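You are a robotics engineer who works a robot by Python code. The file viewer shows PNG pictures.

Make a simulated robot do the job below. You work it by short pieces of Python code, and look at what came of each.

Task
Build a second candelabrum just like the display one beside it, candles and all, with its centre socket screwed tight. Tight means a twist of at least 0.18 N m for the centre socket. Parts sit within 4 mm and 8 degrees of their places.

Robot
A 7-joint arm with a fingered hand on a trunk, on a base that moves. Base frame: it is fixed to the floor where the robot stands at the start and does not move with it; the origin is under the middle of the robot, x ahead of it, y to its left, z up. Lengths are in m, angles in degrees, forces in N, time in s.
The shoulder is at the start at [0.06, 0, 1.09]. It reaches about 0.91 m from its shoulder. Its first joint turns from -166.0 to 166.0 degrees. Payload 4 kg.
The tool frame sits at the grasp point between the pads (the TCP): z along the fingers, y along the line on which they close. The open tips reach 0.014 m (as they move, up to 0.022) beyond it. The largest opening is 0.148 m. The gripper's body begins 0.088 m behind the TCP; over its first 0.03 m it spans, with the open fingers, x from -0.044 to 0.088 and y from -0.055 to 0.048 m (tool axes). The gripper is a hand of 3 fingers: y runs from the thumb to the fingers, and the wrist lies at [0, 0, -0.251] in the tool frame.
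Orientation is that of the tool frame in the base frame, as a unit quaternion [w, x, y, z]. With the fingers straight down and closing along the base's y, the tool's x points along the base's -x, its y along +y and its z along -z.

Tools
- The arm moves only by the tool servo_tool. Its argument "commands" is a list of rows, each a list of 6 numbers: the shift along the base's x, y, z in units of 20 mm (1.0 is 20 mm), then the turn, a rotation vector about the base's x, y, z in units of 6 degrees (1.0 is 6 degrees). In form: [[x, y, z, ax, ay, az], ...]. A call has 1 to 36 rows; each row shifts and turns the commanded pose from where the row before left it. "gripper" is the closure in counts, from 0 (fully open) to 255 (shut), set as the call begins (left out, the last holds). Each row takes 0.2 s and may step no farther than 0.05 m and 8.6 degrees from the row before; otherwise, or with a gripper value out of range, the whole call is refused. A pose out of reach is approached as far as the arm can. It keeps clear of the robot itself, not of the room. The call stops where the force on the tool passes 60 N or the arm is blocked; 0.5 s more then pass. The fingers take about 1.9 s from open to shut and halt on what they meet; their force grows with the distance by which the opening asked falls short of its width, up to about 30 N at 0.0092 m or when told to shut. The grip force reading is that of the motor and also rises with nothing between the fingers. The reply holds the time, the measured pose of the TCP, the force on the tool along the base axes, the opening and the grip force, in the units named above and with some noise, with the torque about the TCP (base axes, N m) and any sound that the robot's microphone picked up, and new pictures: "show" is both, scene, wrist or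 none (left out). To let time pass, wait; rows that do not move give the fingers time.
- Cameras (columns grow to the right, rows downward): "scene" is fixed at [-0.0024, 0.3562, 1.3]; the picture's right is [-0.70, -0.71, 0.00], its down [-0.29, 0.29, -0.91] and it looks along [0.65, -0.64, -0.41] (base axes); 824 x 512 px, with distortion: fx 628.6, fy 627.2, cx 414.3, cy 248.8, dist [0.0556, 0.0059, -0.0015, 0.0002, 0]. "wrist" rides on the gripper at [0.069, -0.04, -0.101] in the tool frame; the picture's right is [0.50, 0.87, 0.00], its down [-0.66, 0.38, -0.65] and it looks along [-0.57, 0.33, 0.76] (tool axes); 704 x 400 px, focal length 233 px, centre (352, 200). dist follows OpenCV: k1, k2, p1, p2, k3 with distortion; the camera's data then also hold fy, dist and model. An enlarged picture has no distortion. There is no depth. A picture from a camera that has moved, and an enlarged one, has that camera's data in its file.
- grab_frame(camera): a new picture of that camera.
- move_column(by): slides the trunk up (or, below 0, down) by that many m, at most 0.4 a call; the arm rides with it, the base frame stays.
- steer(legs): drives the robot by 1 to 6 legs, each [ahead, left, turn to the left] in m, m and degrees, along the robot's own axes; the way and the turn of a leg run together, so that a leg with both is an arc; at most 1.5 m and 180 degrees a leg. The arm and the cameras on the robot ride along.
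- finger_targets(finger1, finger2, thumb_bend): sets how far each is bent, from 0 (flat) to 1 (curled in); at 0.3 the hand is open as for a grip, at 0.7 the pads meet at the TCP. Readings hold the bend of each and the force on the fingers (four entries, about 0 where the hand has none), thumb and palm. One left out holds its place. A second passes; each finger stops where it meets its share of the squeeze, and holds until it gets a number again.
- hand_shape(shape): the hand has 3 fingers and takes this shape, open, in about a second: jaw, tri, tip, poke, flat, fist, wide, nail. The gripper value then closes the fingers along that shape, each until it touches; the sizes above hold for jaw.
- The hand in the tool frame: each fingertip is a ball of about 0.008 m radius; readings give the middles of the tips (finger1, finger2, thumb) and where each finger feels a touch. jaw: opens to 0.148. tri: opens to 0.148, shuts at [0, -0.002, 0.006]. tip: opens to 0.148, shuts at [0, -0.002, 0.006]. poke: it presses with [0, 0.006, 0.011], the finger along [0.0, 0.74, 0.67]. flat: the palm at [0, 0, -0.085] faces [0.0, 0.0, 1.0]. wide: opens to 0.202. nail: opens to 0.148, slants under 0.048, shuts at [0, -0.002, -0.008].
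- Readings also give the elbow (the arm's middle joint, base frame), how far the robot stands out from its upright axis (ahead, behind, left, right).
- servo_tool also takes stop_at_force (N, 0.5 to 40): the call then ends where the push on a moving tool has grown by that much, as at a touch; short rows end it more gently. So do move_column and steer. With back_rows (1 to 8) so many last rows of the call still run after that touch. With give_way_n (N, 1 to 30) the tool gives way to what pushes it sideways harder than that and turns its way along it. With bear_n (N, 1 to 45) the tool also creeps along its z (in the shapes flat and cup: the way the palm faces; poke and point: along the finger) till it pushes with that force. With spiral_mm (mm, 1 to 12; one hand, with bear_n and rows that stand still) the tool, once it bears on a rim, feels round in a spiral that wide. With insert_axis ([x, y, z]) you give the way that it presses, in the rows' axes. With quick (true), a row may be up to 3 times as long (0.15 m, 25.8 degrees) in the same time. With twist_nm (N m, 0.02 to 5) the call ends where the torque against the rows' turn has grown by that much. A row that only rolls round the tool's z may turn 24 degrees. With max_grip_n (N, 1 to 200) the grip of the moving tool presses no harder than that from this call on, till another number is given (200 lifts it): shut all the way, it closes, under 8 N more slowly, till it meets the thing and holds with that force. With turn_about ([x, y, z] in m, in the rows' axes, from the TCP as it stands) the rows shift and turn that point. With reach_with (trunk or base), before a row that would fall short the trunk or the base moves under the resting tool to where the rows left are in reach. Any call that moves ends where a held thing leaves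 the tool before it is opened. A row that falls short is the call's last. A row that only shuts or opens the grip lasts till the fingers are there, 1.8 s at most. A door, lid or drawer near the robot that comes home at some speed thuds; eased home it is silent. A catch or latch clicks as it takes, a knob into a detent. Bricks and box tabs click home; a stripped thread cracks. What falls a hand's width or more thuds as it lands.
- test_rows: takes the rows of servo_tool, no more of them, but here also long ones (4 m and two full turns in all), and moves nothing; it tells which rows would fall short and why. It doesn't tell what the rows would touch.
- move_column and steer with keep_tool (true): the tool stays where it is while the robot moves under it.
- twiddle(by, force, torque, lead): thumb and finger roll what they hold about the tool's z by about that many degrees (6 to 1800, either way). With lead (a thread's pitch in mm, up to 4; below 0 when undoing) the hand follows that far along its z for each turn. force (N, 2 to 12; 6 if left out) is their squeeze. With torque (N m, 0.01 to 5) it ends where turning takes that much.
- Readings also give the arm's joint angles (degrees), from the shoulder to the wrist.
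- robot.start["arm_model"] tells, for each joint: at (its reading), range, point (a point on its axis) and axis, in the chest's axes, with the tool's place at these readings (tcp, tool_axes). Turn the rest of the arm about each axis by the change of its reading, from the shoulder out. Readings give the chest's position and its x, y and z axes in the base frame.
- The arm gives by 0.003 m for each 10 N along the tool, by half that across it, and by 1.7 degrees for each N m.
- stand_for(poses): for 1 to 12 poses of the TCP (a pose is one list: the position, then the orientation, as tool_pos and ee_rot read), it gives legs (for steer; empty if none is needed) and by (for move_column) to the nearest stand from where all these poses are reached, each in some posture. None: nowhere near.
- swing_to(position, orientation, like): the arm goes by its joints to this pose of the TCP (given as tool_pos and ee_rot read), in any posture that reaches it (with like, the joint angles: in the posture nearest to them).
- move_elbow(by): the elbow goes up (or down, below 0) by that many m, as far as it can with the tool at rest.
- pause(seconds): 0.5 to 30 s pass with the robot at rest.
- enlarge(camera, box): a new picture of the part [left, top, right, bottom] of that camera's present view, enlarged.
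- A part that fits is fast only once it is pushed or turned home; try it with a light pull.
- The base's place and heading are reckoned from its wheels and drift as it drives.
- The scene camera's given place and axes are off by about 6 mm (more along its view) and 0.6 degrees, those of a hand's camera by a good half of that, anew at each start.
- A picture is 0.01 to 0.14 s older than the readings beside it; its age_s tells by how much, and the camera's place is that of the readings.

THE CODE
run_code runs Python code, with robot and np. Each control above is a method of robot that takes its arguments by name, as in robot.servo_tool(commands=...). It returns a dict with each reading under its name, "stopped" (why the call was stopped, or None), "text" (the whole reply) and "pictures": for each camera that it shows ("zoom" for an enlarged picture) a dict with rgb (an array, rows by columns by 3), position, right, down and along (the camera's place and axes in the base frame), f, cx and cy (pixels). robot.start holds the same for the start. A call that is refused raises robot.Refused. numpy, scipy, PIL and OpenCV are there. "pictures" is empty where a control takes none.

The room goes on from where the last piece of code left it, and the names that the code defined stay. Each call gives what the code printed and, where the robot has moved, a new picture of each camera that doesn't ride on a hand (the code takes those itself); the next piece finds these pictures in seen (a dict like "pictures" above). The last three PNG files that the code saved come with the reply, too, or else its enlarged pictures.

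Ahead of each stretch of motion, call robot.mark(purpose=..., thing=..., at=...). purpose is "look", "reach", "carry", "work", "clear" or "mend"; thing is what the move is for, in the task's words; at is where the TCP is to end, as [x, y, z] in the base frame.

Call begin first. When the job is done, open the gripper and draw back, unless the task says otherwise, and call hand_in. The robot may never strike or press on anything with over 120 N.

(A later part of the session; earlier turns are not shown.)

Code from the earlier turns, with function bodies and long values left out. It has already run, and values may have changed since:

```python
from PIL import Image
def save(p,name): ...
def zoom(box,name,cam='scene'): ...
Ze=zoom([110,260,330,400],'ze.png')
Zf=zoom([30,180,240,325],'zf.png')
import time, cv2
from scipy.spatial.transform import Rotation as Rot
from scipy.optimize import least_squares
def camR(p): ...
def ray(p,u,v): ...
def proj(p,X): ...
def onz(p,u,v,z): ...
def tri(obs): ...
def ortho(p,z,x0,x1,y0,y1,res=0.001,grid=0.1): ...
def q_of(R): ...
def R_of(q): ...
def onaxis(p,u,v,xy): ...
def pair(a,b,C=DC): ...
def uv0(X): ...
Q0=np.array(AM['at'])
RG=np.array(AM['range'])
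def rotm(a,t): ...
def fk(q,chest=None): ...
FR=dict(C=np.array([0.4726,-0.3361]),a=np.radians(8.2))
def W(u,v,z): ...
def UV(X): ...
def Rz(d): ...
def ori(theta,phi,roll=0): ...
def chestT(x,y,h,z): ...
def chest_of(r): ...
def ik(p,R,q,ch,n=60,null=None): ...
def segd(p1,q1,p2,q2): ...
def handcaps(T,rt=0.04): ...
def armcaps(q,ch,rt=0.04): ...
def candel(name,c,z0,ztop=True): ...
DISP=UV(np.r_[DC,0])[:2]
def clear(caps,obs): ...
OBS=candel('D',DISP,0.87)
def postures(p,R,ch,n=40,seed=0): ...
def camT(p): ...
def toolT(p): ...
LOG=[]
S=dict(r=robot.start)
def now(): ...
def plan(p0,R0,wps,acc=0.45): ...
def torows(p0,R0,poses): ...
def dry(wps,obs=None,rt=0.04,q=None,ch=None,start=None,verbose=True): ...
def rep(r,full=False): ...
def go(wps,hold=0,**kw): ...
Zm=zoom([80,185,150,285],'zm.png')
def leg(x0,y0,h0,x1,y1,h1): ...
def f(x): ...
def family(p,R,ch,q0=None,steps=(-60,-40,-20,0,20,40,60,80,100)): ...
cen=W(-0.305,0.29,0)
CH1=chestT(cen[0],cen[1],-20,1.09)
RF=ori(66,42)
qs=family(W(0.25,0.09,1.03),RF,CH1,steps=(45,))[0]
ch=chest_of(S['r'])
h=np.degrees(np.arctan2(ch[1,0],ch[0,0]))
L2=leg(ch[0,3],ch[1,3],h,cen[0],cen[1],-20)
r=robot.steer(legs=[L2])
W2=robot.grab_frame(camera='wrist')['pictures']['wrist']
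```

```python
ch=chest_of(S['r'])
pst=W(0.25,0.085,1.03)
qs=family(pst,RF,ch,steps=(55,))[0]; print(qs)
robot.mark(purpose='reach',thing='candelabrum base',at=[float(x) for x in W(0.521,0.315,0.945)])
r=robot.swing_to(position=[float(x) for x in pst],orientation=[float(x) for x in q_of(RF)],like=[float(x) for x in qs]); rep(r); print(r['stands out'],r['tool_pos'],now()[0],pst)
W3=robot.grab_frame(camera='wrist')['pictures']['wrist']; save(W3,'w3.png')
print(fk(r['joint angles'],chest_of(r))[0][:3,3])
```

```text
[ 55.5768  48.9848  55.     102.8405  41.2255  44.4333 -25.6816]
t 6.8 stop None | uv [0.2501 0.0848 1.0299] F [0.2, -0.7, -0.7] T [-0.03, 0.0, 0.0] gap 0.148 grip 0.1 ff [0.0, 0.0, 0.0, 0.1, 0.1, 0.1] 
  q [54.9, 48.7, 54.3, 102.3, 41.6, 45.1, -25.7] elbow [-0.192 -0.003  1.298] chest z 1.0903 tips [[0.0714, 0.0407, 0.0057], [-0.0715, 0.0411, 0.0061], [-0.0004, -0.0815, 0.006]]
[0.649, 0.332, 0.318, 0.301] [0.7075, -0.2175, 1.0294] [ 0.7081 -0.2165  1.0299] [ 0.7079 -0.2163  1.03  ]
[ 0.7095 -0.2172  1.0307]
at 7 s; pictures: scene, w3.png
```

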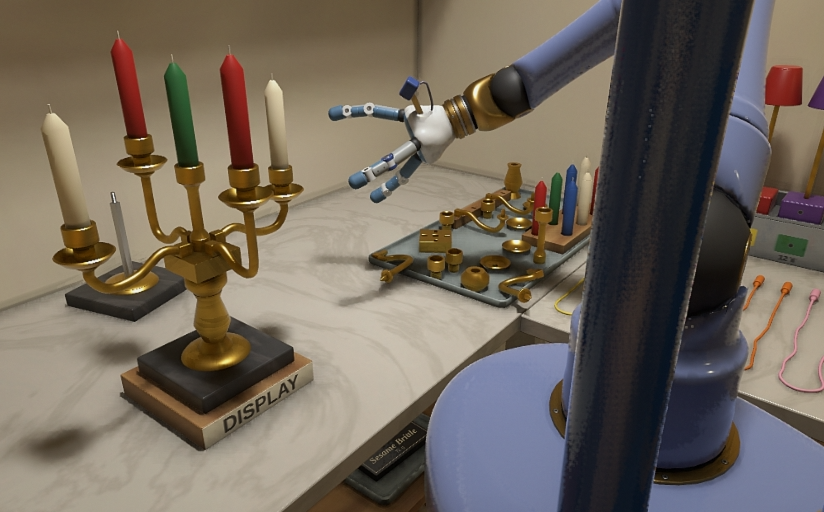

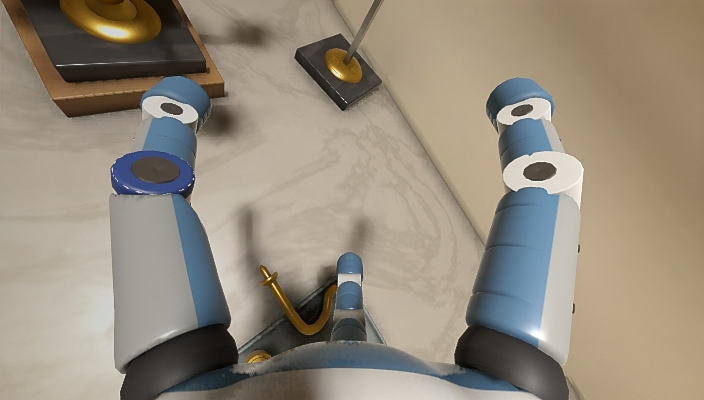

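```python
W3a=zoom([280,0,400,115],'w3a.png','wrist')
W3b=zoom([230,250,390,370],'w3b.png','wrist')
Z3=zoom([320,70,470,210],'z3.png')
R3=S['r']; T3=toolT(W3)
tips=np.array(R3['fingertips'])@T3[:3,:3].T+T3[:3,3]; print(proj(Z3,tips))
print(proj(W3a,[[0.9454,0.049,0.857],[0.9454,0.049,0.93],[0.864,0.082,0.84],[0.9829,0.1339,0.84],[1.0279,0.0143,0.84]]))
print(proj(W3,tips))
```

```text
[[175.6873 174.3045]
 [325.2038 470.5354]
 [250.8735 417.222 ]]
[[404.675  233.4375]
 [477.3598 108.0218]
 [237.5282 199.0285]
 [384.6915 142.9627]
 [521.5343 309.6228]]
[[508.6225 109.9503]
 [351.7818 265.4303]
 [197.4645 111.7598]]
at 7 s; pictures: w3a.png, w3b.png, z3.png
```

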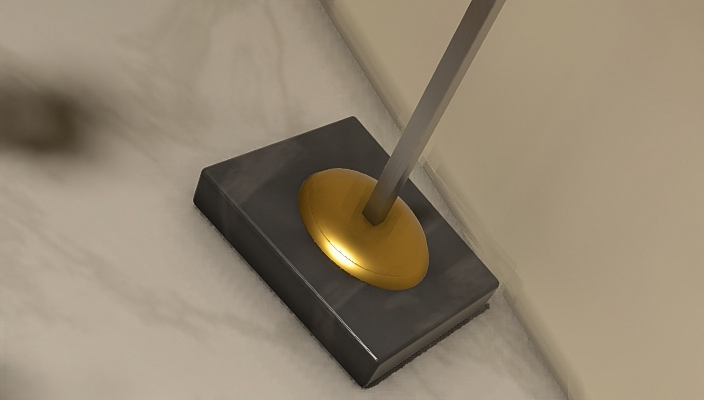

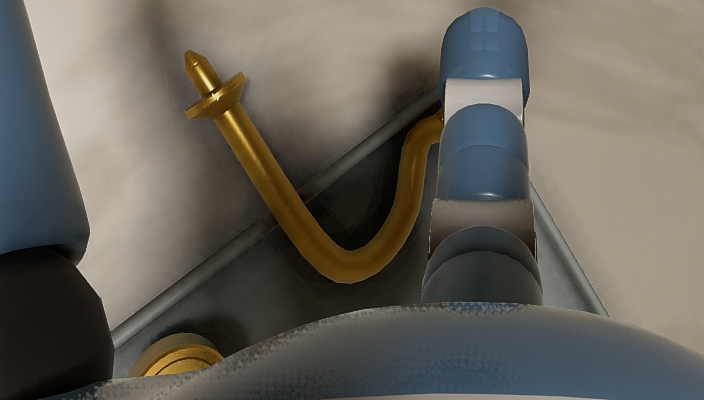

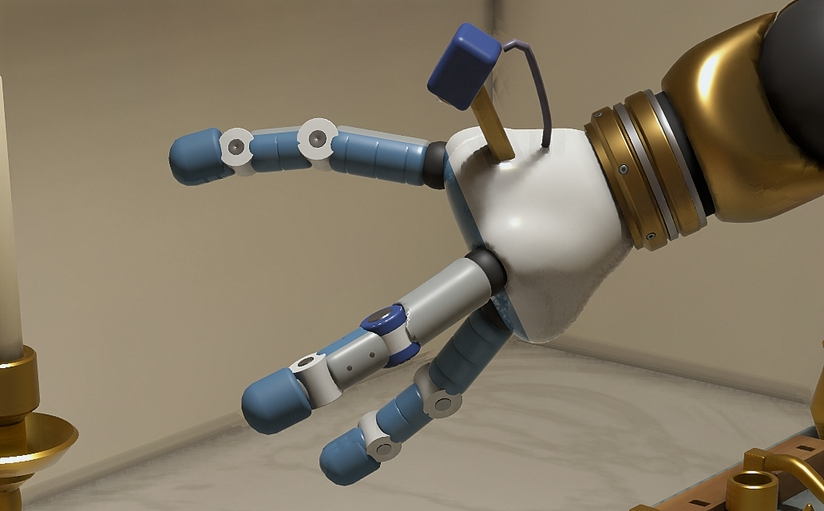

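```python
def mosaic(cam='wrist',k=3):
    base=robot.grab_frame(camera=cam)['pictures'][cam]; H,Wd_=base['rgb'].shape[:2]
    f=base['f']*k; cx=(base['cx'])*k; cy=(base['cy'])*k
    out=np.zeros((H*k,Wd_*k,3),np.uint8); wt=np.full((H*k,Wd_*k),1e9,np.float32)
    for i in range(k):
        for j in range(k):
            z=robot.enlarge(camera=cam,box=[j*Wd_/k,i*H/k,(j+1)*Wd_/k,(i+1)*H/k])['pictures']['zoom']
            s=f/z['f']; M=np.array([[s,0,cx-s*z['cx']+0.5*s-0.5],[0,s,cy-s*z['cy']+0.5*s-0.5]])
            h,w=z['rgb'].shape[:2]
            im=cv2.warpAffine(np.ascontiguousarray(z['rgb']).astype(np.uint8),M,(Wd_*k,H*k),flags=cv2.INTER_LINEAR,borderMode=cv2.BORDER_REPLICATE)
            xx=(np.arange(Wd_*k)-M[0,2])/s; yy=(np.arange(H*k)-M[1,2])/s
            d=np.maximum(np.abs(xx/w-0.5)[None,:],np.abs(yy/h-0.5)[:,None]).astype(np.float32)
            m=d<wt; out[m]=im[m]; wt[m]=d[m]
    p={q:base[q] for q in('position','right','down','along')}; p.update(rgb=out,f=f,cx=cx,cy=cy); return p
t0=time.time(); M3=mosaic(); print(time.time()-t0); save(M3,'m3.png')
cs=np.array([onz(W3a,*p,0.84) for p in [(202,169),(354,116),(499,285),(377,361)]]); print(cs,cs.mean(0),UV(cs.mean(0)),[np.linalg.norm(cs[i]-cs[i-1]).round(4) for i in range(4)])
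print([np.degrees(np.arctan2(*(cs[i]-cs[i-1])[1::-1])).round(1) for i in range(4)])
print(onaxis(W3a,375,215,cs.mean(0)[:2]),onaxis(W3a,488,0,cs.mean(0)[:2]))
```

```text
11.4340500831604
[[ 0.8512  0.0995  0.84  ]
 [ 0.969   0.1519  0.84  ]
 [ 1.0192  0.0322  0.84  ]
 [ 0.9038 -0.0175  0.84  ]] [0.9358 0.0665 0.84  ] [0.5159 0.3324 0.84  ] [np.float64(0.1283), np.float64(0.129), np.float64(0.1298), np.float64(0.1256)]
[np.float64(114.2), np.float64(24.0), np.float64(-67.3), np.float64(-156.7)]
(array([0.9365, 0.0658, 0.8517]), -0.0009706484138507134) (array([0.9363, 0.066 , 0.964 ]), -0.0006572643055613536)
at 7 s; pictures: none, as the robot has not moved
```

```python
print('corner',onz(W2,363,207,0.82),'tipA',onz(W3b,188,52,0.8397),'edge',onz(W2,490,209,0.82),onz(W2,375,0,0.82))
print('plinth',onz(W3,224,82,0.85),onz(W3,52,100,0.85),'old',onz(Ze,744,371,0.85))
A=np.array([[0.4726,-0.3361],[0.6799,-0.237],[0.9454,0.049]]);B=np.array([onz(W2,363,207,0.82)[:2],onz(W3b,188,52,0.8397)[:2],[0.9363,0.066]])
def rigid2(A,B):
    a=A-A.mean(0);b=B-B.mean(0);t=np.arctan2(np.sum(a[:,0]*b[:,1]-a[:,1]*b[:,0]),np.sum(a*b));R=Rz(np.degrees(t))[:2,:2];d=B.mean(0)-R@A.mean(0);return t,R,d,(A@R.T+d-B)
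t,R2,d2,res=rigid2(A,B); print(np.degrees(t),d2,res)
FR['C']=R2@np.array([0.4726,-0.3361])+d2; FR['a']=np.radians(8.2)+t
OBS=candel('D',DISP,0.87)
def handcaps(T,rt=0.04):
    f=lambda v:T[:3,:3]@np.array(v)+T[:3,3]
    c=[('wrist',f([0,0,-0.251]),f([0,0,-0.15]),0.04),('palm',f([0,0,-0.112]),f([0,0,-0.111]),0.04),('cam',f([0.04,-0.023,-0.125]),f([0.074,-0.043,-0.11]),0.02)]
    for n,d in (('f1',(0.866,0.5)),('f2',(-0.866,0.5)),('th',(0,-1))):
        k=f([d[0]*0.042,d[1]*0.042,-0.10]); m=f([d[0]*(0.032+0.5*rt),d[1]*(0.032+0.5*rt),-0.04]); t=f([d[0]*(rt+0.002),d[1]*(rt+0.002),0.006])
        c+=[(n+'p',k,m,0.013),(n,m,t,0.0105)]
    return c
def armcaps(q,ch,rt=0.04):
    T,p,a=fk(q,ch); return [('upper',p[1],p[3],0.06),('fore',p[3],p[5],0.04)]+handcaps(T,rt)
RF=ori(66,39)
ROD=np.array([0.9363,0.066,0.945]); G=ROD-RF@np.array([0,-0.004,0.009]); hz=RF[:,2]*[1,1,0]; hz/=np.linalg.norm(hz)
pre=G-hz*0.06+[0,0,0.008]
dry([(pre,RF)],rt=0.06); dry([(G,RF)],rt=0.04)
robot.mark(purpose='reach',thing='candelabrum base',at=[float(x) for x in G])
r=go([(pre,RF,0.2)],gripper=150)
M4=mosaic(); save(M4,'m4.png'); print(proj(M4,[ROD,[0.9363,0.066,0.993],[0.9363,0.066,0.852]]))
```

```text
corner [ 0.4732 -0.3368  0.82  ] tipA [ 0.6791 -0.2281  0.8397] edge [ 0.4304 -0.0557  0.82  ] [ 0.1286 -0.3923  0.82  ]
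plinth [0.7107 0.0172 0.85  ] [ 0.5532 -0.0066  0.85  ] old [ 0.5578 -0.0157  0.85  ]
1.8550111492029462 [-0.0084 -0.0143] [[ 0.0016  0.0018]
 [-0.0002 -0.0011]
 [-0.0014 -0.0008]]
rows 9 ikerr 0.0000 clear (np.float64(0.0641), 'thp', 'Dpan') 
 q_end [ 13.  67.  50.  77.  46.  21. -20.] elbow [0.007 0.07  1.2  ] limit margin [111.  51.  92.  44. 118.  72. 146.]
 test: every row is in reach
rows 11 ikerr 0.0000 clear (np.float64(0.0569), 'fore', 'Dpan') 
 q_end [  1.  71.  45.  64.  44.  23. -14.] elbow [0.046 0.118 1.177] limit margin [110.  47.  92.  44. 118.  72. 146.]
 test: every row is in reach
t 9.2 stop None | uv [0.4745 0.2658 0.958 ] F [0.1, -0.7, 0.4] T [0.0, -0.01, -0.02] gap 0.0593 grip 0.1 ff [0.1, 0.1, 0.0, 0.2, 0.0, 0.1] 
  q [12.6, 66.9, 49.9, 77.2, 45.4, 20.8, -19.6] elbow [0.005 0.075 1.201] chest z 1.0903 tips [[0.0339, 0.0191, 0.0065], [-0.0328, 0.0188, 0.0059], [-0.0007, -0.0384, 0.0053]]
  extra {"joints allow a turn about the tool's z of": [200.0, -230.0]}
  err mm [ 1.  -2.2  1.3] deg [-0.03  0.1  -0.47]
[[1066.1286  335.1082]
 [1187.8922  167.8695]
 [ 942.0897  505.472 ]]
at 9 s; pictures: scene
```

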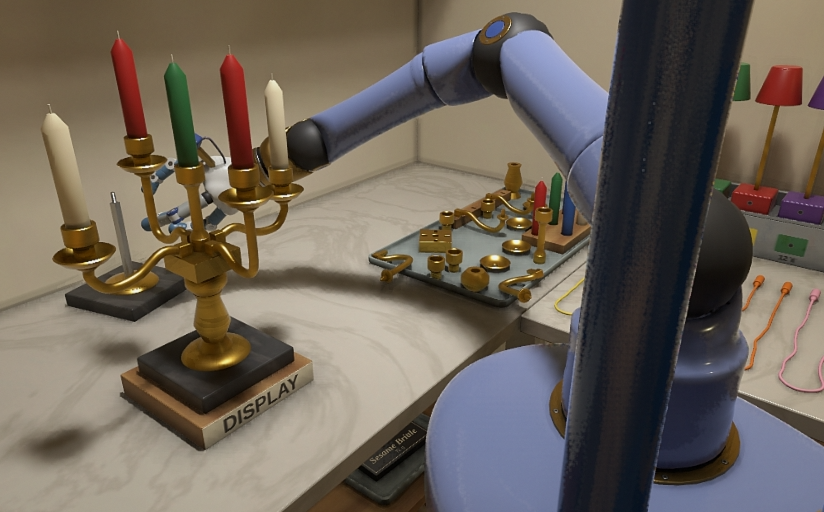

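```python
def show(p,name,box=None,pts=None,scale=1.0,lines=None):
    im=np.ascontiguousarray(p['rgb']).astype(np.uint8).copy(); x0=y0=0
    if box is not None: x0,y0,x1,y1=[int(b) for b in box]; im=im[y0:y1,x0:x1]
    if scale!=1: im=cv2.resize(im,None,fx=scale,fy=scale,interpolation=cv2.INTER_CUBIC if scale>1 else cv2.INTER_AREA)
    im=np.ascontiguousarray(im)
    cv=lambda X:(proj(p,X)-[x0,y0])*scale-0.5
    if pts is not None:
        for u,v in cv(pts): cv2.drawMarker(im,(int(round(u)),int(round(v))),(255,0,255),cv2.MARKER_CROSS,9,1)
    for l in (lines or []):
        cv2.polylines(im,[np.round(cv(l)*16).astype(np.int32)],False,(0,255,0),1,cv2.LINE_AA,4)
    Image.fromarray(im).save(name)
show(M4,'m4.png',box=[500,0,1600,900],pts=[ROD,[0.9363,0.066,0.993],[0.9363,0.066,0.976],[0.9363,0.066,0.852],*cs])
print(now()[0],r['tool_pos'],pre)
```

```text
[0.8956 0.0096 0.958 ] [0.8959, 0.0111, 0.9584] [0.8946 0.0118 0.9567]
at 9 s; pictures: m4.png
```

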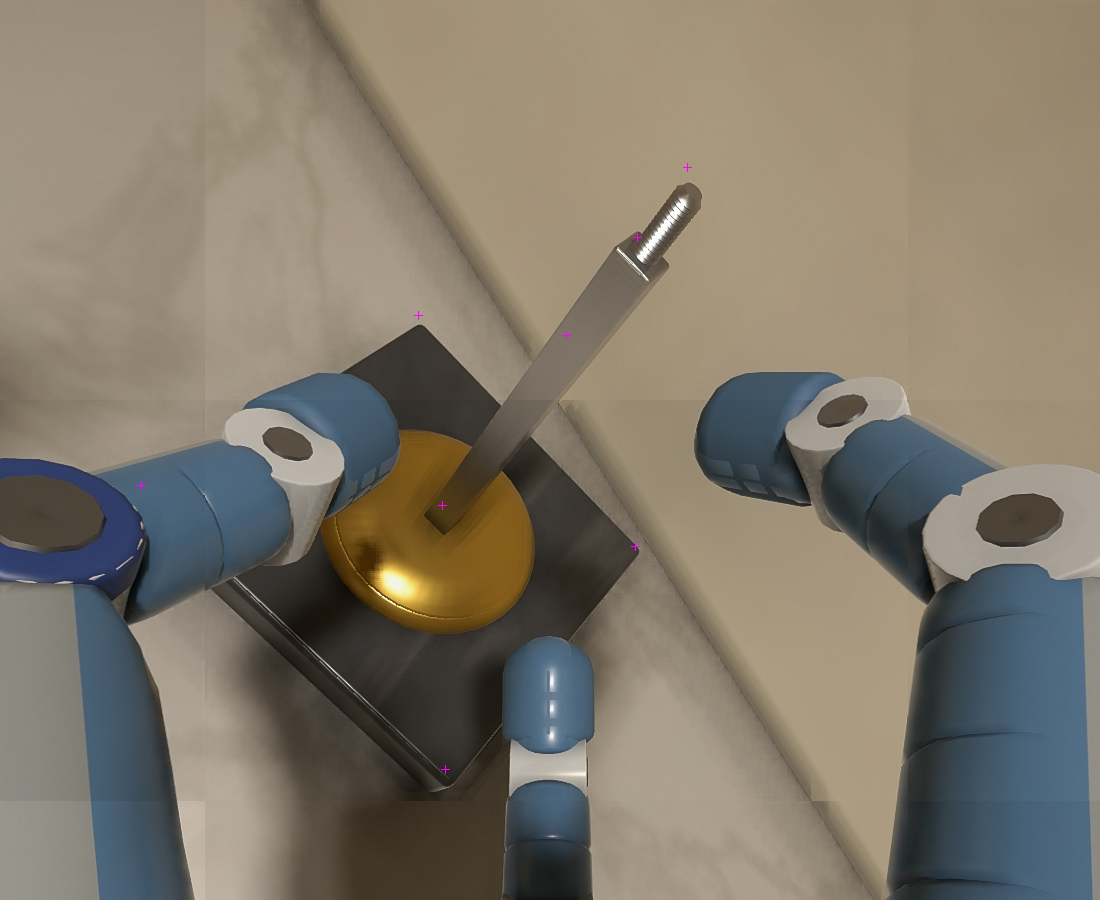

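```python
X,res=tri([(W3a,488,0),(M4,500+617,297)]); 
G2=G+np.array([0.001,-0.0015,0])
r=go([(G2,RF,0.12)])
r=robot.servo_tool(commands=[[0]*6],gripper=255); rep(r)
W5=robot.grab_frame(camera='wrist')['pictures']['wrist']; W5z=zoom([230,60,470,290],'w5.png','wrist')
```

```text
t 10.3 stop None | uv [0.5215 0.306  0.9462] F [-0.6, 0.0, 0.3] T [-0.04, 0.04, 0.02] gap 0.0593 grip 0.1 ff [0.1, 0.0, 0.0, 0.0, 0.0, 0.0] 
  q [1.0, 70.9, 44.2, 63.2, 43.8, 23.6, -13.2] elbow [0.047 0.12  1.177] chest z 1.0903 tips [[0.0339, 0.0191, 0.0065], [-0.0328, 0.0188, 0.0059], [-0.0007, -0.0384, 0.0053]]
  extra {"joints allow a turn about the tool's z of": [200.0, -220.0]}
  err mm [ 0.   1.7 -2.5] deg [-0.18  0.04  0.16]
t 13.0 stop None | uv [0.5235 0.3083 0.9454] F [6.0, 5.6, 1.3] T [-0.02, 0.18, 0.03] gap 0.0131 grip 30.0 ff [21.7, 24.8, 0.0, 0.0, 27.7, 0.0] 
  q [0.6, 70.9, 43.9, 62.8, 43.8, 23.8, -12.6] elbow [0.05  0.123 1.174] chest z 1.0893 tips [[0.0069, 0.0057, 0.0017], [-0.0015, 0.0114, -0.002], [0.0003, -0.0075, 0.0036]]
  extra {'mean force': [1.13, 0.66, 0.2], 'touch': [[0.0056, 0.0038, -0.0021], [-0.001, 0.007, 0.0002], [-0.0007, -0.0035, 0.002]], "joints allow a turn about the tool's z of": [200.0, -220.0]}
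at 13 s; pictures: scene, w5.png
```

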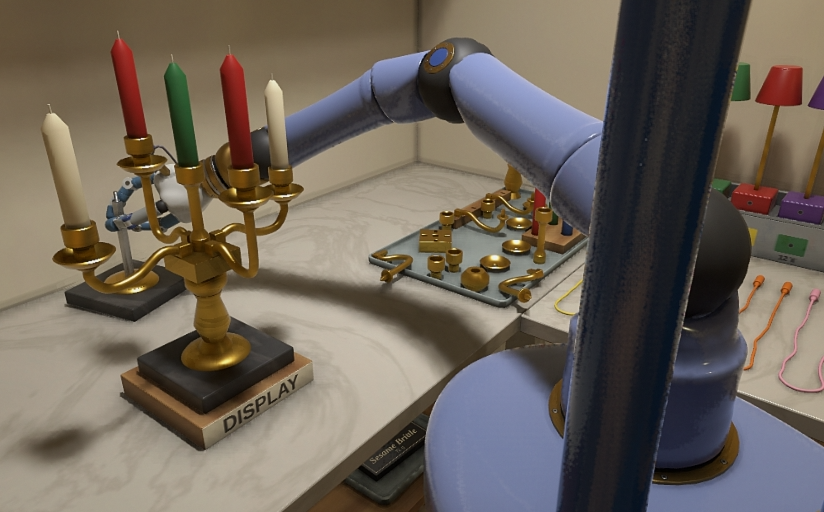

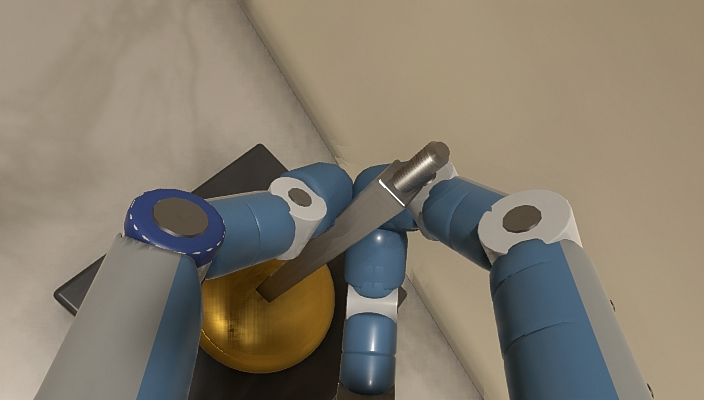

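```python
T5=toolT(W5z)
for n,o in dict(stud=[(M4,500+690,192),(W5z,438,152)],rodbase=[(W3a,375,215),(M4,500+444,516),(W5z,270,288)],c1=[(W3a,354,116),(M4,500+421,324),(W5z,260,143)],c2=[(W3a,499,285),(M4,500+639,550),(W5z,407,294)],c0=[(W3a,202,169),(W5z,54,293)]).items():
    X,res=tri(o); print(n,X,res,'tool',(np.linalg.inv(T5)@np.r_[X,1])[:3])
print(proj(W5z,np.array(r['fingertips'])@T5[:3,:3].T+T5[:3,3]))
Z5=zoom([80,160,190,270],'z5.png')
print(proj(Z5,np.array(r['fingertips'])@T5[:3,:3].T+T5[:3,3]))
```

```text
stud [0.9298 0.0587 0.9946] [0.0006, 0.0006] tool [ 0.0426 -0.0043 -0.025 ]
rodbase [0.9344 0.0621 0.8544] [0.0011, 0.0009, 0.0011] tool [-0.0829 -0.0028  0.0377]
c1 [0.9675 0.1478 0.842 ] [0.0015, 0.0013, 0.0013] tool [-0.0587 -0.0336  0.1217]
c2 [1.0188 0.0302 0.8421] [0.0017, 0.0006, 0.002] tool [-0.0812  0.082   0.0708]
c0 [0.8503 0.0951 0.8425] [0.0016, 0.0016] tool [-0.1062 -0.088   0.0153]
[[382.3218 214.025 ]
 [383.7757 245.9158]
 [335.7254 208.1539]]
[[305.1598 281.6144]
 [336.7281 292.2853]
 [297.1962 316.4003]]
at 13 s; pictures: z5.png
```

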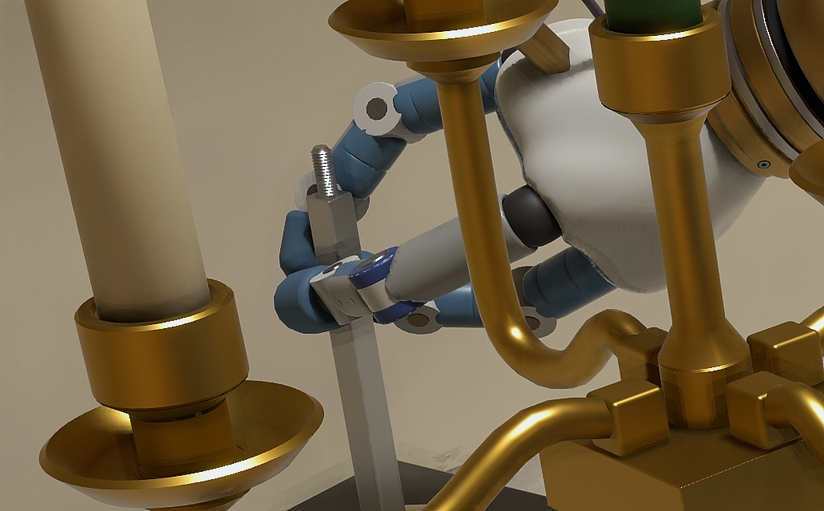

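```python
Zm2=zoom([80,185,150,285],'zm2.png')
print(ray(Zm,401,36)[1],ray(Z5,321,146)[1])
a=Zm['rgb'][20:110,370:440].astype(float).mean(2); b=Zm2['rgb'][20:110,370:440].astype(float).mean(2)
Zf2=zoom([30,180,240,325],'zf2.png')
Image.fromarray(np.abs(Zf2['rgb'].astype(int)-Zf['rgb'].astype(int)).clip(0,63).astype(np.uint8)*4).save('d.png')
```

```text
[ 0.9092 -0.2945 -0.2945] [ 0.9084 -0.2974 -0.2938]
at 13 s; pictures: zm2.png, zf2.png, d.png
```

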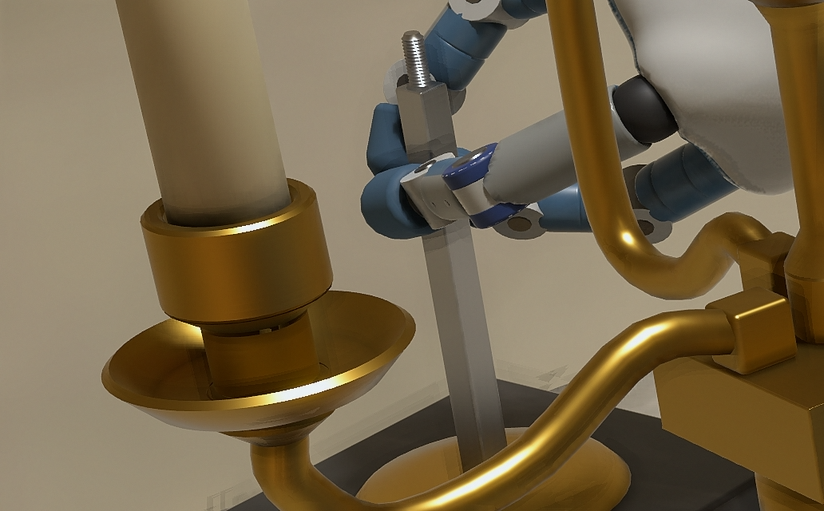

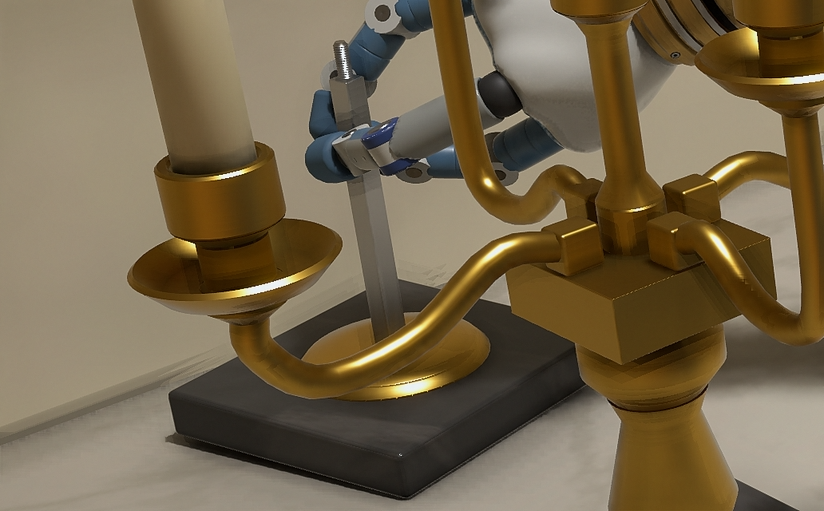

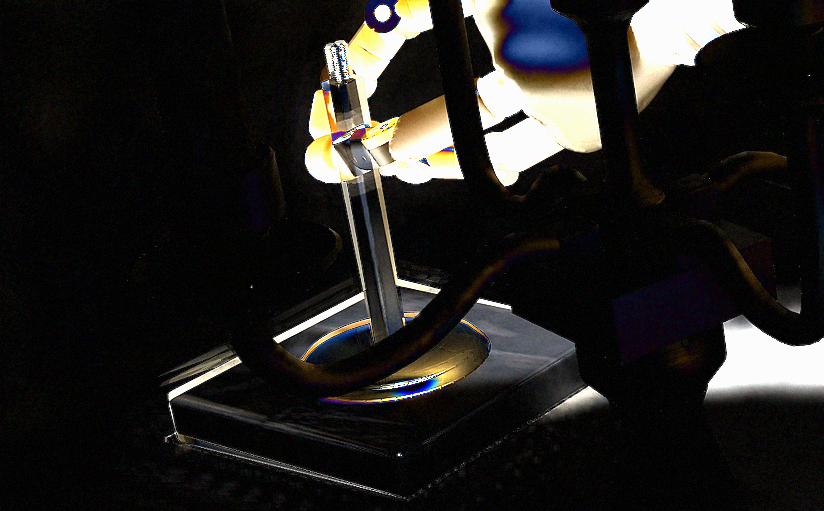

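```python
print(tri([(W3a,375,215),(M4,500+444,516)]),tri([(W3a,354,116),(M4,500+421,324)]),tri([(W3a,499,285),(M4,500+639,550)]))
CMD=dict(p=None,R=None)
# the commanded pose so far: last aim minus the offset taken over from the measured pose
pm,Rm=LOG[-3][1],LOG[-3][2]
CMD['p']=pre+(G2-pm); CMD['R']=RF@Rm.T@RF
print(CMD['p'],LOG[-2][1])
def go(wps,hold=0,quiet=False,**kw):
    p0,R0=CMD['p'],CMD['R']; poses=plan(p0,R0,wps); rows=torows(p0,R0,poses)+[[0]*6]*hold
    while rows:
        r=robot.servo_tool(commands=rows[:36],**kw); rows=rows[36:]
        if r['stopped']: break
    rep(r); p,R=now(); print('  err mm',((p-poses[-1][0])*1000).round(1),'deg',np.degrees(Rot.from_matrix(R@poses[-1][1].T).as_rotvec()).round(2))
    if r['stopped'] or 'bear_n' in kw or 'give_way_n' in kw: CMD['p'],CMD['R']=p,R
    else: CMD['p'],CMD['R']=poses[-1]
    return r
def grip(g,n=1,**kw):
    r=robot.servo_tool(commands=[[0]*6]*n,gripper=g,**kw); return rep(r)
RF=ori(84,37); ROD=np.array([0.9345,0.0625,0.945]); G=ROD-RF@np.array([0,-0.004,0.007])
dry([(G,RF)],rt=0.035)
robot.mark(purpose='mend',thing='candelabrum base',at=[float(x) for x in G])
r=grip(165)
r=go([(G,RF,0.12)],hold=1)
W6=zoom([230,60,470,290],'w6.png','wrist'); Z6=zoom([80,185,150,285],'z6.png')
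```

```text
(array([0.9325, 0.0609, 0.8561]), [0.0006, 0.0006]) (array([0.9641, 0.1446, 0.8451]), [0.0009, 0.0009]) (array([1.017 , 0.03  , 0.8424]), [0.0007, 0.0007])
[0.934  0.0579 0.9474] [0.9349 0.0574 0.9462]
rows 5 ikerr 0.0000 clear (np.float64(0.055), 'fore', 'Dpan') 
 q_end [ 13.  92.  71.  68.  47.  18. -44.] elbow [0.023 0.062 1.069] limit margin [151.  26.  76.  62. 117.  92. 128.]
 test: every row is in reach
t 15.2 stop None | uv [0.5219 0.3095 0.947 ] F [-1.1, -0.1, 0.6] T [0.01, 0.02, -0.02] gap 0.052 grip 0.0 ff [0.1, 0.1, 0.1, 0.0, 0.0, 0.0] 
  q [0.6, 70.8, 43.8, 62.9, 43.8, 23.8, -12.5] elbow [0.046 0.121 1.174] chest z 1.0902 tips [[0.0293, 0.0173, 0.0066], [-0.0302, 0.0175, 0.0055], [-0.0003, -0.034, 0.0064]]
  extra {'mean force': [2.57, 1.42, -0.6], "joints allow a turn about the tool's z of": [200.0, -220.0]}
t 16.8 stop None | uv [0.5201 0.3038 0.9458] F [-0.1, 0.5, 0.0] T [0.03, -0.02, 0.02] gap 0.0512 grip 0.0 ff [0.0, 0.0, 0.1, 0.0, 0.0, 0.1] 
  q [13.2, 92.2, 72.1, 68.0, 46.1, 16.8, -44.3] elbow [0.02  0.062 1.066] chest z 1.0902 tips [[0.0293, 0.0164, 0.0063], [-0.0294, 0.0163, 0.0051], [-0.0003, -0.034, 0.0064]]
  extra {"joints allow a turn about the tool's z of": [230.0, -210.0]}
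  err mm [1.2 0.3 0.1] deg [-0.15 -0.3  -0.36]
at 17 s; pictures: scene, w6.png, z6.png
```

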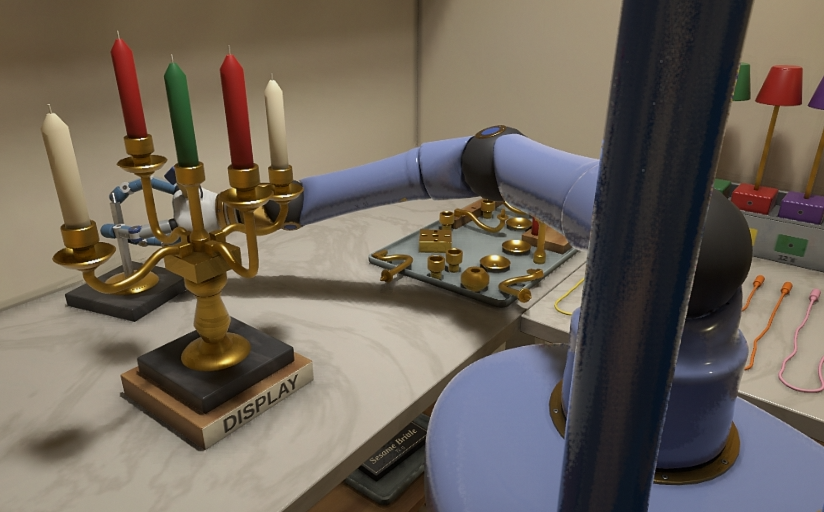

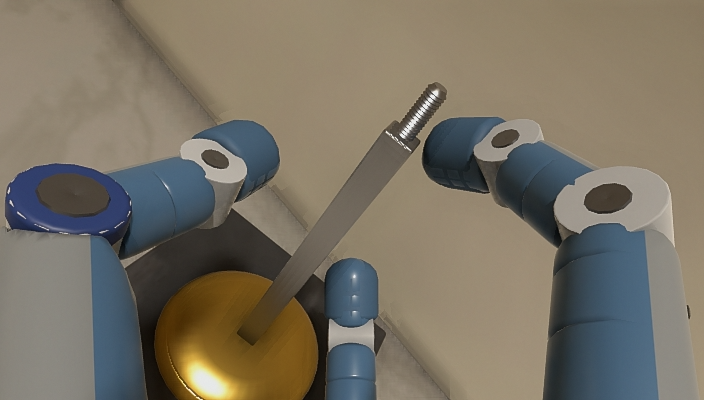

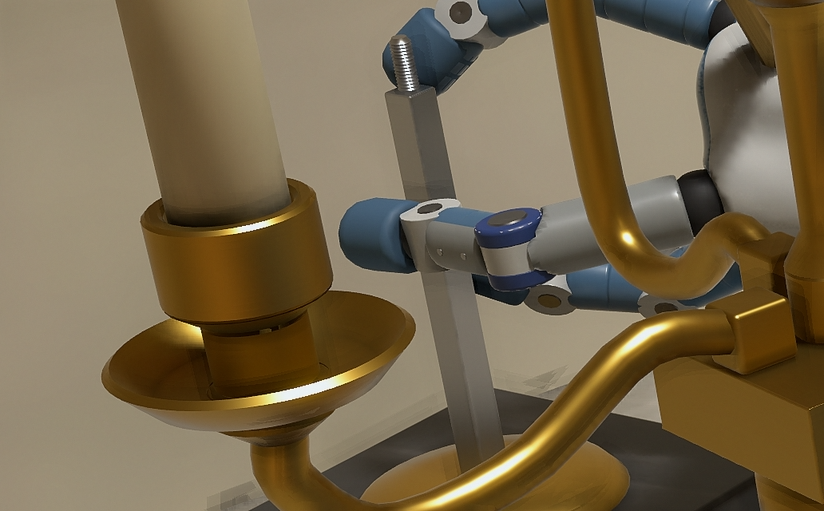

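```python
T6=toolT(W6)
for n,o in dict(stud=[(M4,500+690,192),(W6,436,90)],rodbase=[(W3a,375,215),(M4,500+444,516),(W6,254,332)],top=[(M4,500+641,258),(W6,406,135)]).items():
    X,res=tri(o); print(n,X,res,'tool',(np.linalg.inv(T6)@np.r_[X,1])[:3])
tp=np.array(r['fingertips'])@T6[:3,:3].T+T6[:3,3]
show(W6,'w6.png',pts=tp,scale=1.5); print(proj(Z6,tp))
```

```text
stud [0.9349 0.0618 0.9921] [0.0002, 0.0002] tool [ 0.0466 -0.0037  0.0008]
rodbase [0.9338 0.0612 0.8557] [0.0014, 0.0006, 0.0017] tool [-0.0891 -0.0048  0.0138]
top [0.9273 0.0568 0.9817] [0.0004, 0.0004] tool [ 0.0354 -0.0058 -0.0069]
[[399.3292  91.9892]
 [461.3411 274.0049]
 [356.9545 251.6983]]
at 17 s; pictures: w6.png
```

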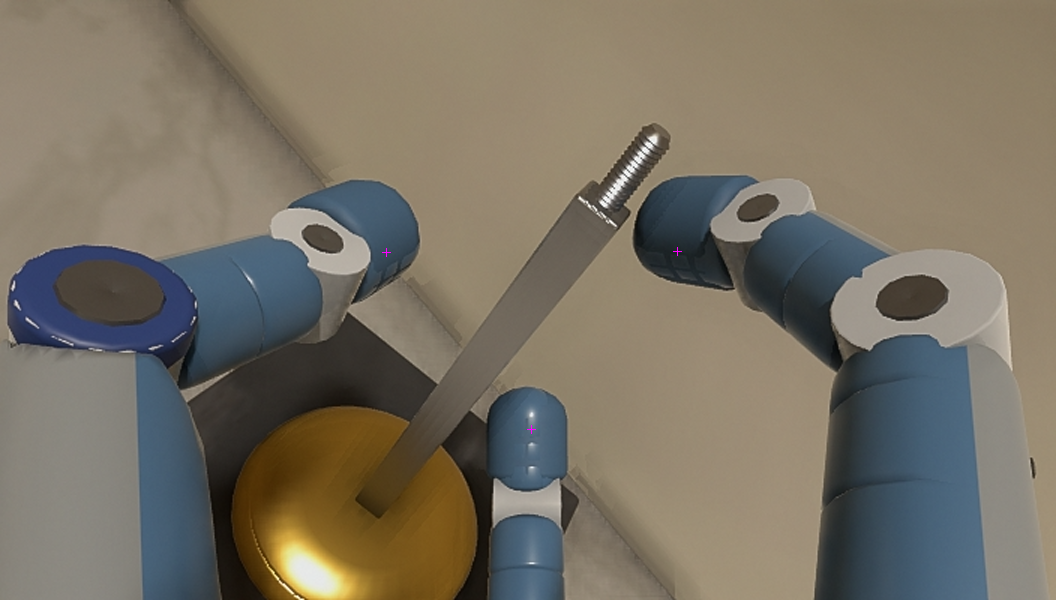

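```python
robot.mark(purpose='reach',thing='candelabrum base',at=[float(x) for x in G])
G=G-RF[:,2]*0.003
r=go([(G,RF,0.05)],hold=6,gripper=255)
W7=zoom([230,60,470,290],'w7.png','wrist'); Z7=zoom([50,170,190,325],'z7.png')
```

```text
t 18.7 stop None | uv [0.5166 0.3008 0.9453] F [1.5, -3.1, 1.3] T [0.04, 0.0, -0.05] gap 0.0117 grip 0.2 ff [3.5, 0.3, 0.1, 0.0, 1.0, 0.1] 
  q [14.0, 92.2, 72.3, 68.8, 46.1, 16.6, -44.5] elbow [0.017 0.058 1.065] chest z 1.0902 tips [[0.011, 0.0089, 0.0071], [-0.0153, 0.0092, 0.0059], [-0.0002, -0.016, 0.0068]]
  extra {'mean force': [0.13, -0.97, 0.5], 'touch': [[0.0107, 0.0044, 0.0098], [-0.0133, 0.0023, 0.0092], [-0.0003, -0.0092, 0.009]], "joints allow a turn about the tool's z of": [230.0, -210.0]}
  err mm [ 0.3 -1.1 -0.8] deg [-0.08 -0.2  -0.44]
at 19 s; pictures: scene, w7.png, z7.png
```

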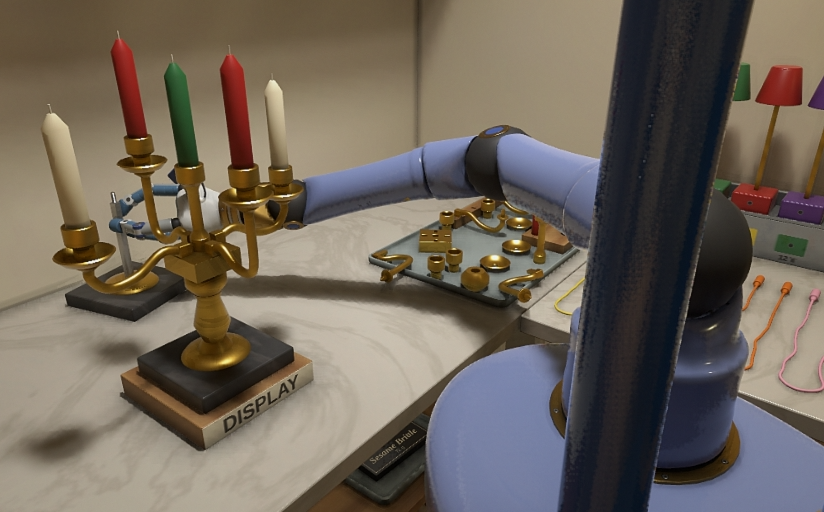

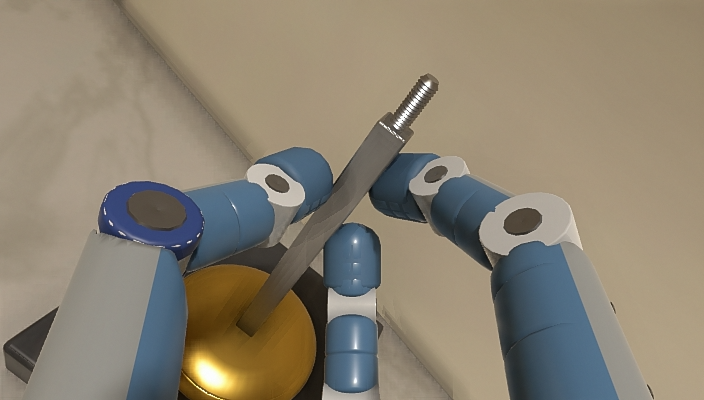

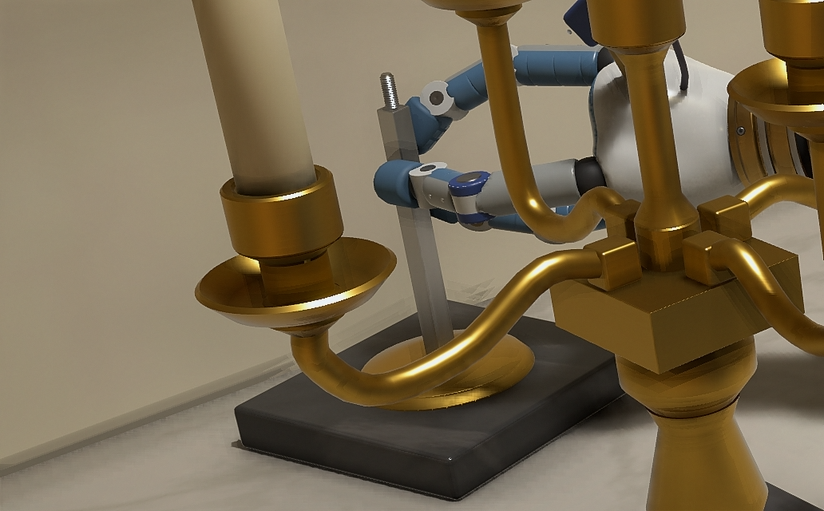

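```python
r=rep(robot.pause(seconds=0.5))
W7=zoom([230,60,470,290],'w7.png','wrist'); Z7=zoom([50,170,190,325],'z7.png')
```

```text
t 19.2 stop None | uv [0.5169 0.3002 0.9452] F [1.1, -3.6, 0.0] T [-0.01, 0.03, -0.05] gap 0.0115 grip 30.2 ff [4.7, 3.1, 0.1, 0.0, 4.1, 0.0] 
  q [14.0, 92.2, 72.3, 68.8, 46.1, 16.6, -44.5] elbow [0.017 0.058 1.065] chest z 1.0902 tips [[0.0035, 0.0066, 0.006], [-0.0136, 0.0084, 0.0045], [0.0, -0.0152, 0.0061]]
  extra {'mean force': [1.79, -3.88, 1.17], 'touch': [[0.0046, 0.0018, 0.0087], [-0.0137, 0.0041, 0.0141], [-0.0003, -0.0087, 0.0083]]}
at 19 s; pictures: scene, w7.png, z7.png
```

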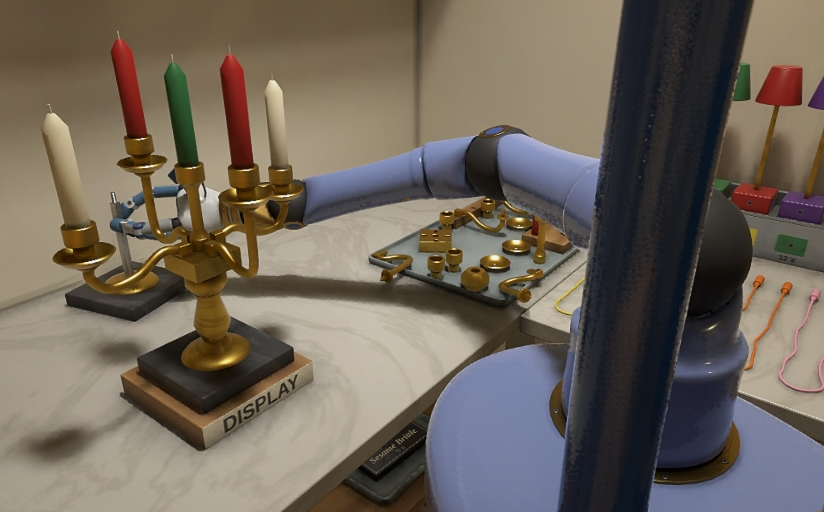

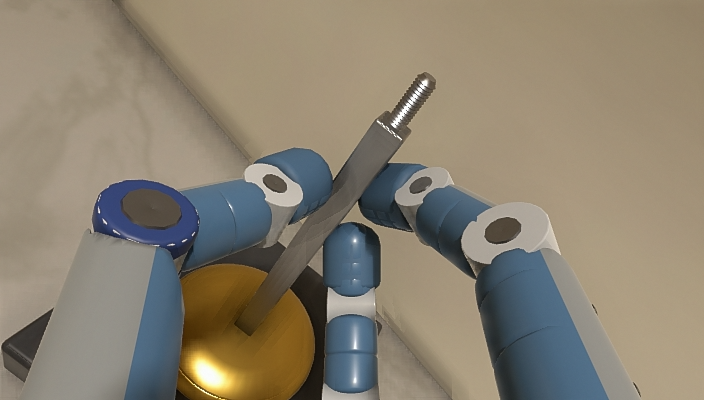

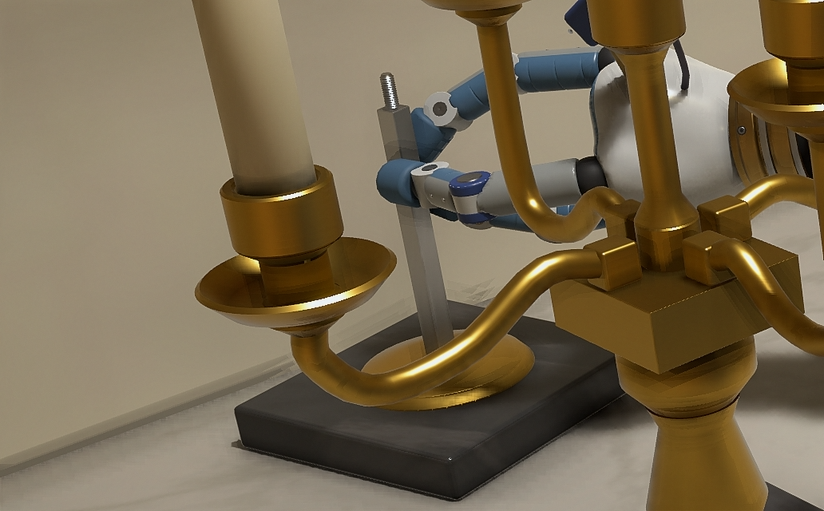

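```python
r=rep(robot.pause(seconds=1.0)); print(r['bend'])
```

```text
t 20.2 stop None | uv [0.5167 0.2987 0.9449] F [0.6, -5.5, 0.2] T [-0.04, 0.06, -0.03] gap 0.0113 grip 29.8 ff [34.3, 0.0, 0.0, 0.1, 39.8, 0.1] 
  q [14.1, 92.1, 72.2, 68.9, 46.1, 16.5, -44.4] elbow [0.016 0.057 1.066] chest z 1.0902 tips [[0.003, 0.0073, 0.0045], [-0.007, 0.0085, 0.003], [-0.0006, -0.0074, 0.0015]]
  extra {'mean force': [0.49, -4.49, 0.68], 'touch': [[0.0034, 0.005, 0.0089], None, [0.0002, -0.0063, 0.0082]]}
[0.71, 0.7, 0.67]
at 20 s; pictures: scene
```

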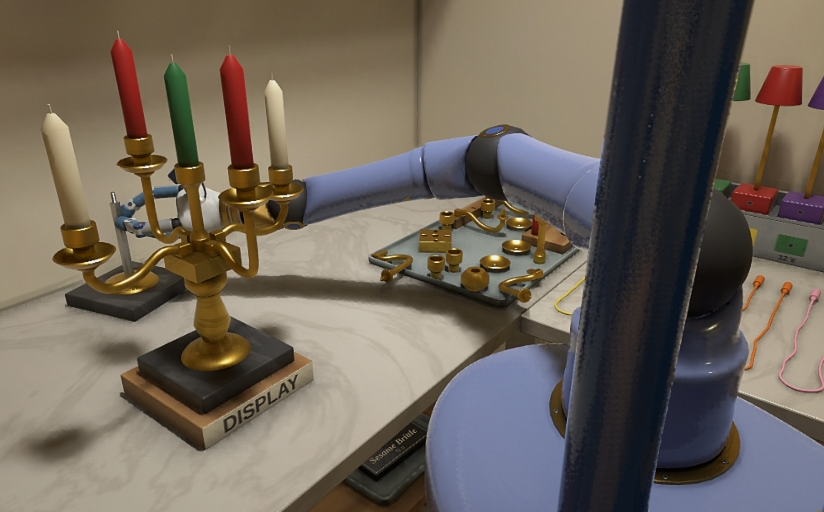

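```python
ROD=np.array([0.9349,0.0618]); ru,rv=UV(ROD); print(ru,rv)
def hook(u,v,z,th,ph,dz=-0.026):
    R=ori(th,ph); off=R@np.array([0,-0.007,dz]); p=W(u,v,0)-off; p[2]=z; return p,R
h1=hook(ru,rv,0.905,58,42); h2=hook(ru,rv,0.879,55,42)
q=dry([h1+(0.12,),h2+(0.05,)],rt=0.03)
path=[hook(0.385,0.19,0.879,55,30,-0.012)+(0.08,0.06),hook(0.19,0.178,0.879,55,24,-0.012)+(0.08,0.05),hook(0.095,0.12,0.879,55,36,-0.012)+(0.08,)]
q=dry(path,rt=0.012,q=q,start=h2)
```

```text
0.522265852190316 0.31035188224185184
rows 11 ikerr 0.0000 clear (np.float64(0.012), 'fore', 'Dpan') 
 q_end [-14.  79.  26.  39.  35.  37.   6.] elbow [0.081 0.191 1.125] limit margin [150.  28.  78.  37. 118.  78. 131.]
 test: every row is in reach
rows 32 ikerr 0.0000 clear (np.float64(0.0239), 'fore', 'Dpan') 
 q_end [ 75.  59.  57. 132.  27.  18. -35.] elbow [-0.296 -0.029  1.244] limit margin [ 89.  42.  80.  12. 121.  82. 137.]
at 20 s; pictures: scene
```

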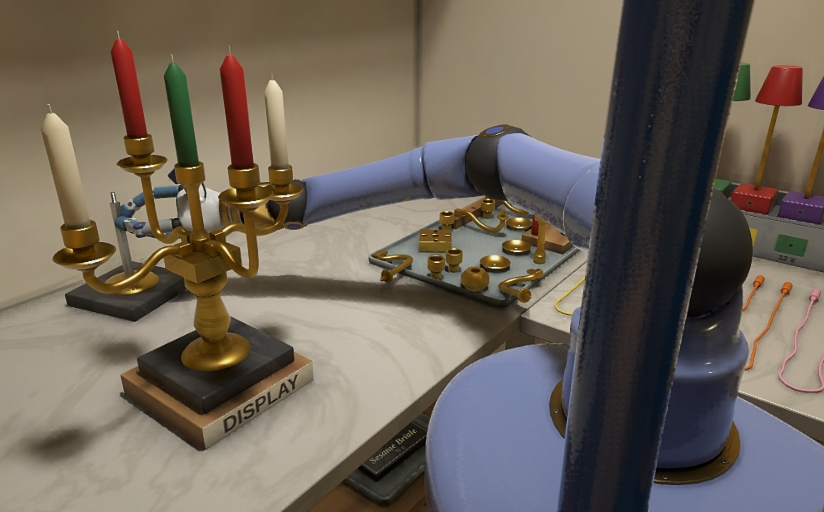

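```python
for th,ph in ((58,50),(62,50),(62,56),(66,52)):
    print(th,ph)
    h1=hook(ru,rv,0.905,th+2,ph); h2=hook(ru,rv,0.879,th,ph)
    q=dry([h1+(0.12,),h2+(0.05,)],rt=0.03)
    path=[hook(0.40,0.185,0.879,th,36,-0.012)+(0.08,0.05),hook(0.19,0.175,0.879,th,27,-0.012)+(0.08,0.05),hook(0.095,0.12,0.879,th,38,-0.012)+(0.08,)]
    q=dry(path,rt=0.012,q=q,start=h2)
```

```text
58 50
rows 11 ikerr 0.0010 clear (np.float64(0.0001), 'fore', 'Dpan') 
 q_end [-18.  91.  29.  13.  30.  55.   7.] elbow [0.085 0.213 1.05 ] limit margin [146.  27.  79.  11. 118.  60. 131.]
 test: every row is in reach
rows 33 ikerr 0.0000 clear (np.float64(0.0239), 'fore', 'Dpan') 
 q_end [ 74.  61.  55. 130.  30.  22. -41.] elbow [-0.295 -0.033  1.236] limit margin [ 90.  34.  81.  14. 122.  69. 131.]
62 50
rows 10 ikerr 0.0000 clear (np.float64(0.0107), 'fore', 'Dpan') 
 q_end [-15.  91.  33.  18.  32.  52.   1.] elbow [0.084 0.201 1.056] limit margin [149.  27.  79.  16. 118.  63. 132.]
 test: every row is in reach
rows 33 ikerr 0.0000 clear (np.float64(0.0314), 'fore', 'Dpan') 
 q_end [ 76.  64.  54. 129.  31.  24. -45.] elbow [-0.305 -0.04   1.217] limit margin [ 88.  33.  80.  15. 121.  70. 127.]
62 56
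rows 11 ikerr 0.0196 clear (np.float64(0.0076), 'fore', 'Dpan') 
 q_end [-18.  94.  24.   9.  39.  62.   1.] elbow [0.083 0.213 1.034] limit margin [146.  24.  79.   7. 118.  53. 132.]
 test: would fall short: row 8, 9 (row 8: the arm is stretched; short by 0.008 m and 3.0 degrees; no clear posture reaches the last pose from here; it does with the base 0.1 m ahead and 0.0 to the left; it does with the tool turned by [-6.0, -13.0, -27.0] degrees about the base axes; with reach_with the robot looks for a place from which the rows are in reach)
rows 33 ikerr 0.2524 clear (np.float64(0.016), 'fore', 'Dpan') 
 q_end [ 24. 107. -67.   2. 129. 113. -17.] elbow [-0.086 -0.009  0.98 ] limit margin [140.  11.  80.   0.  35.   2. 155.]
66 52
rows 10 ikerr 0.0047 clear (np.float64(0.0138), 'fore', 'Dpan') 
 q_end [-17.  96.  35.   8.  33.  58.  -0.] elbow [0.081 0.214 1.024] limit margin [147.  22.  79.   6. 118.  57. 131.]
 test: would fall short: row 10 (row 10: the arm is stretched; short by 0.008 m and 1.0 degrees; the last pose is in reach with the trunk moved by -0.05 m; with reach_with the robot looks for a place from which the rows are in reach)
rows 33 ikerr 0.2499 clear (np.float64(0.0198), 'fore', 'Dpan') 
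 q_end [ 25. 109. -61.   2. 127. 114. -20.] elbow [-0.093 -0.006  0.965] limit margin [139.   9.  86.   0.  37.   1. 152.]
at 20 s; pictures: scene
```

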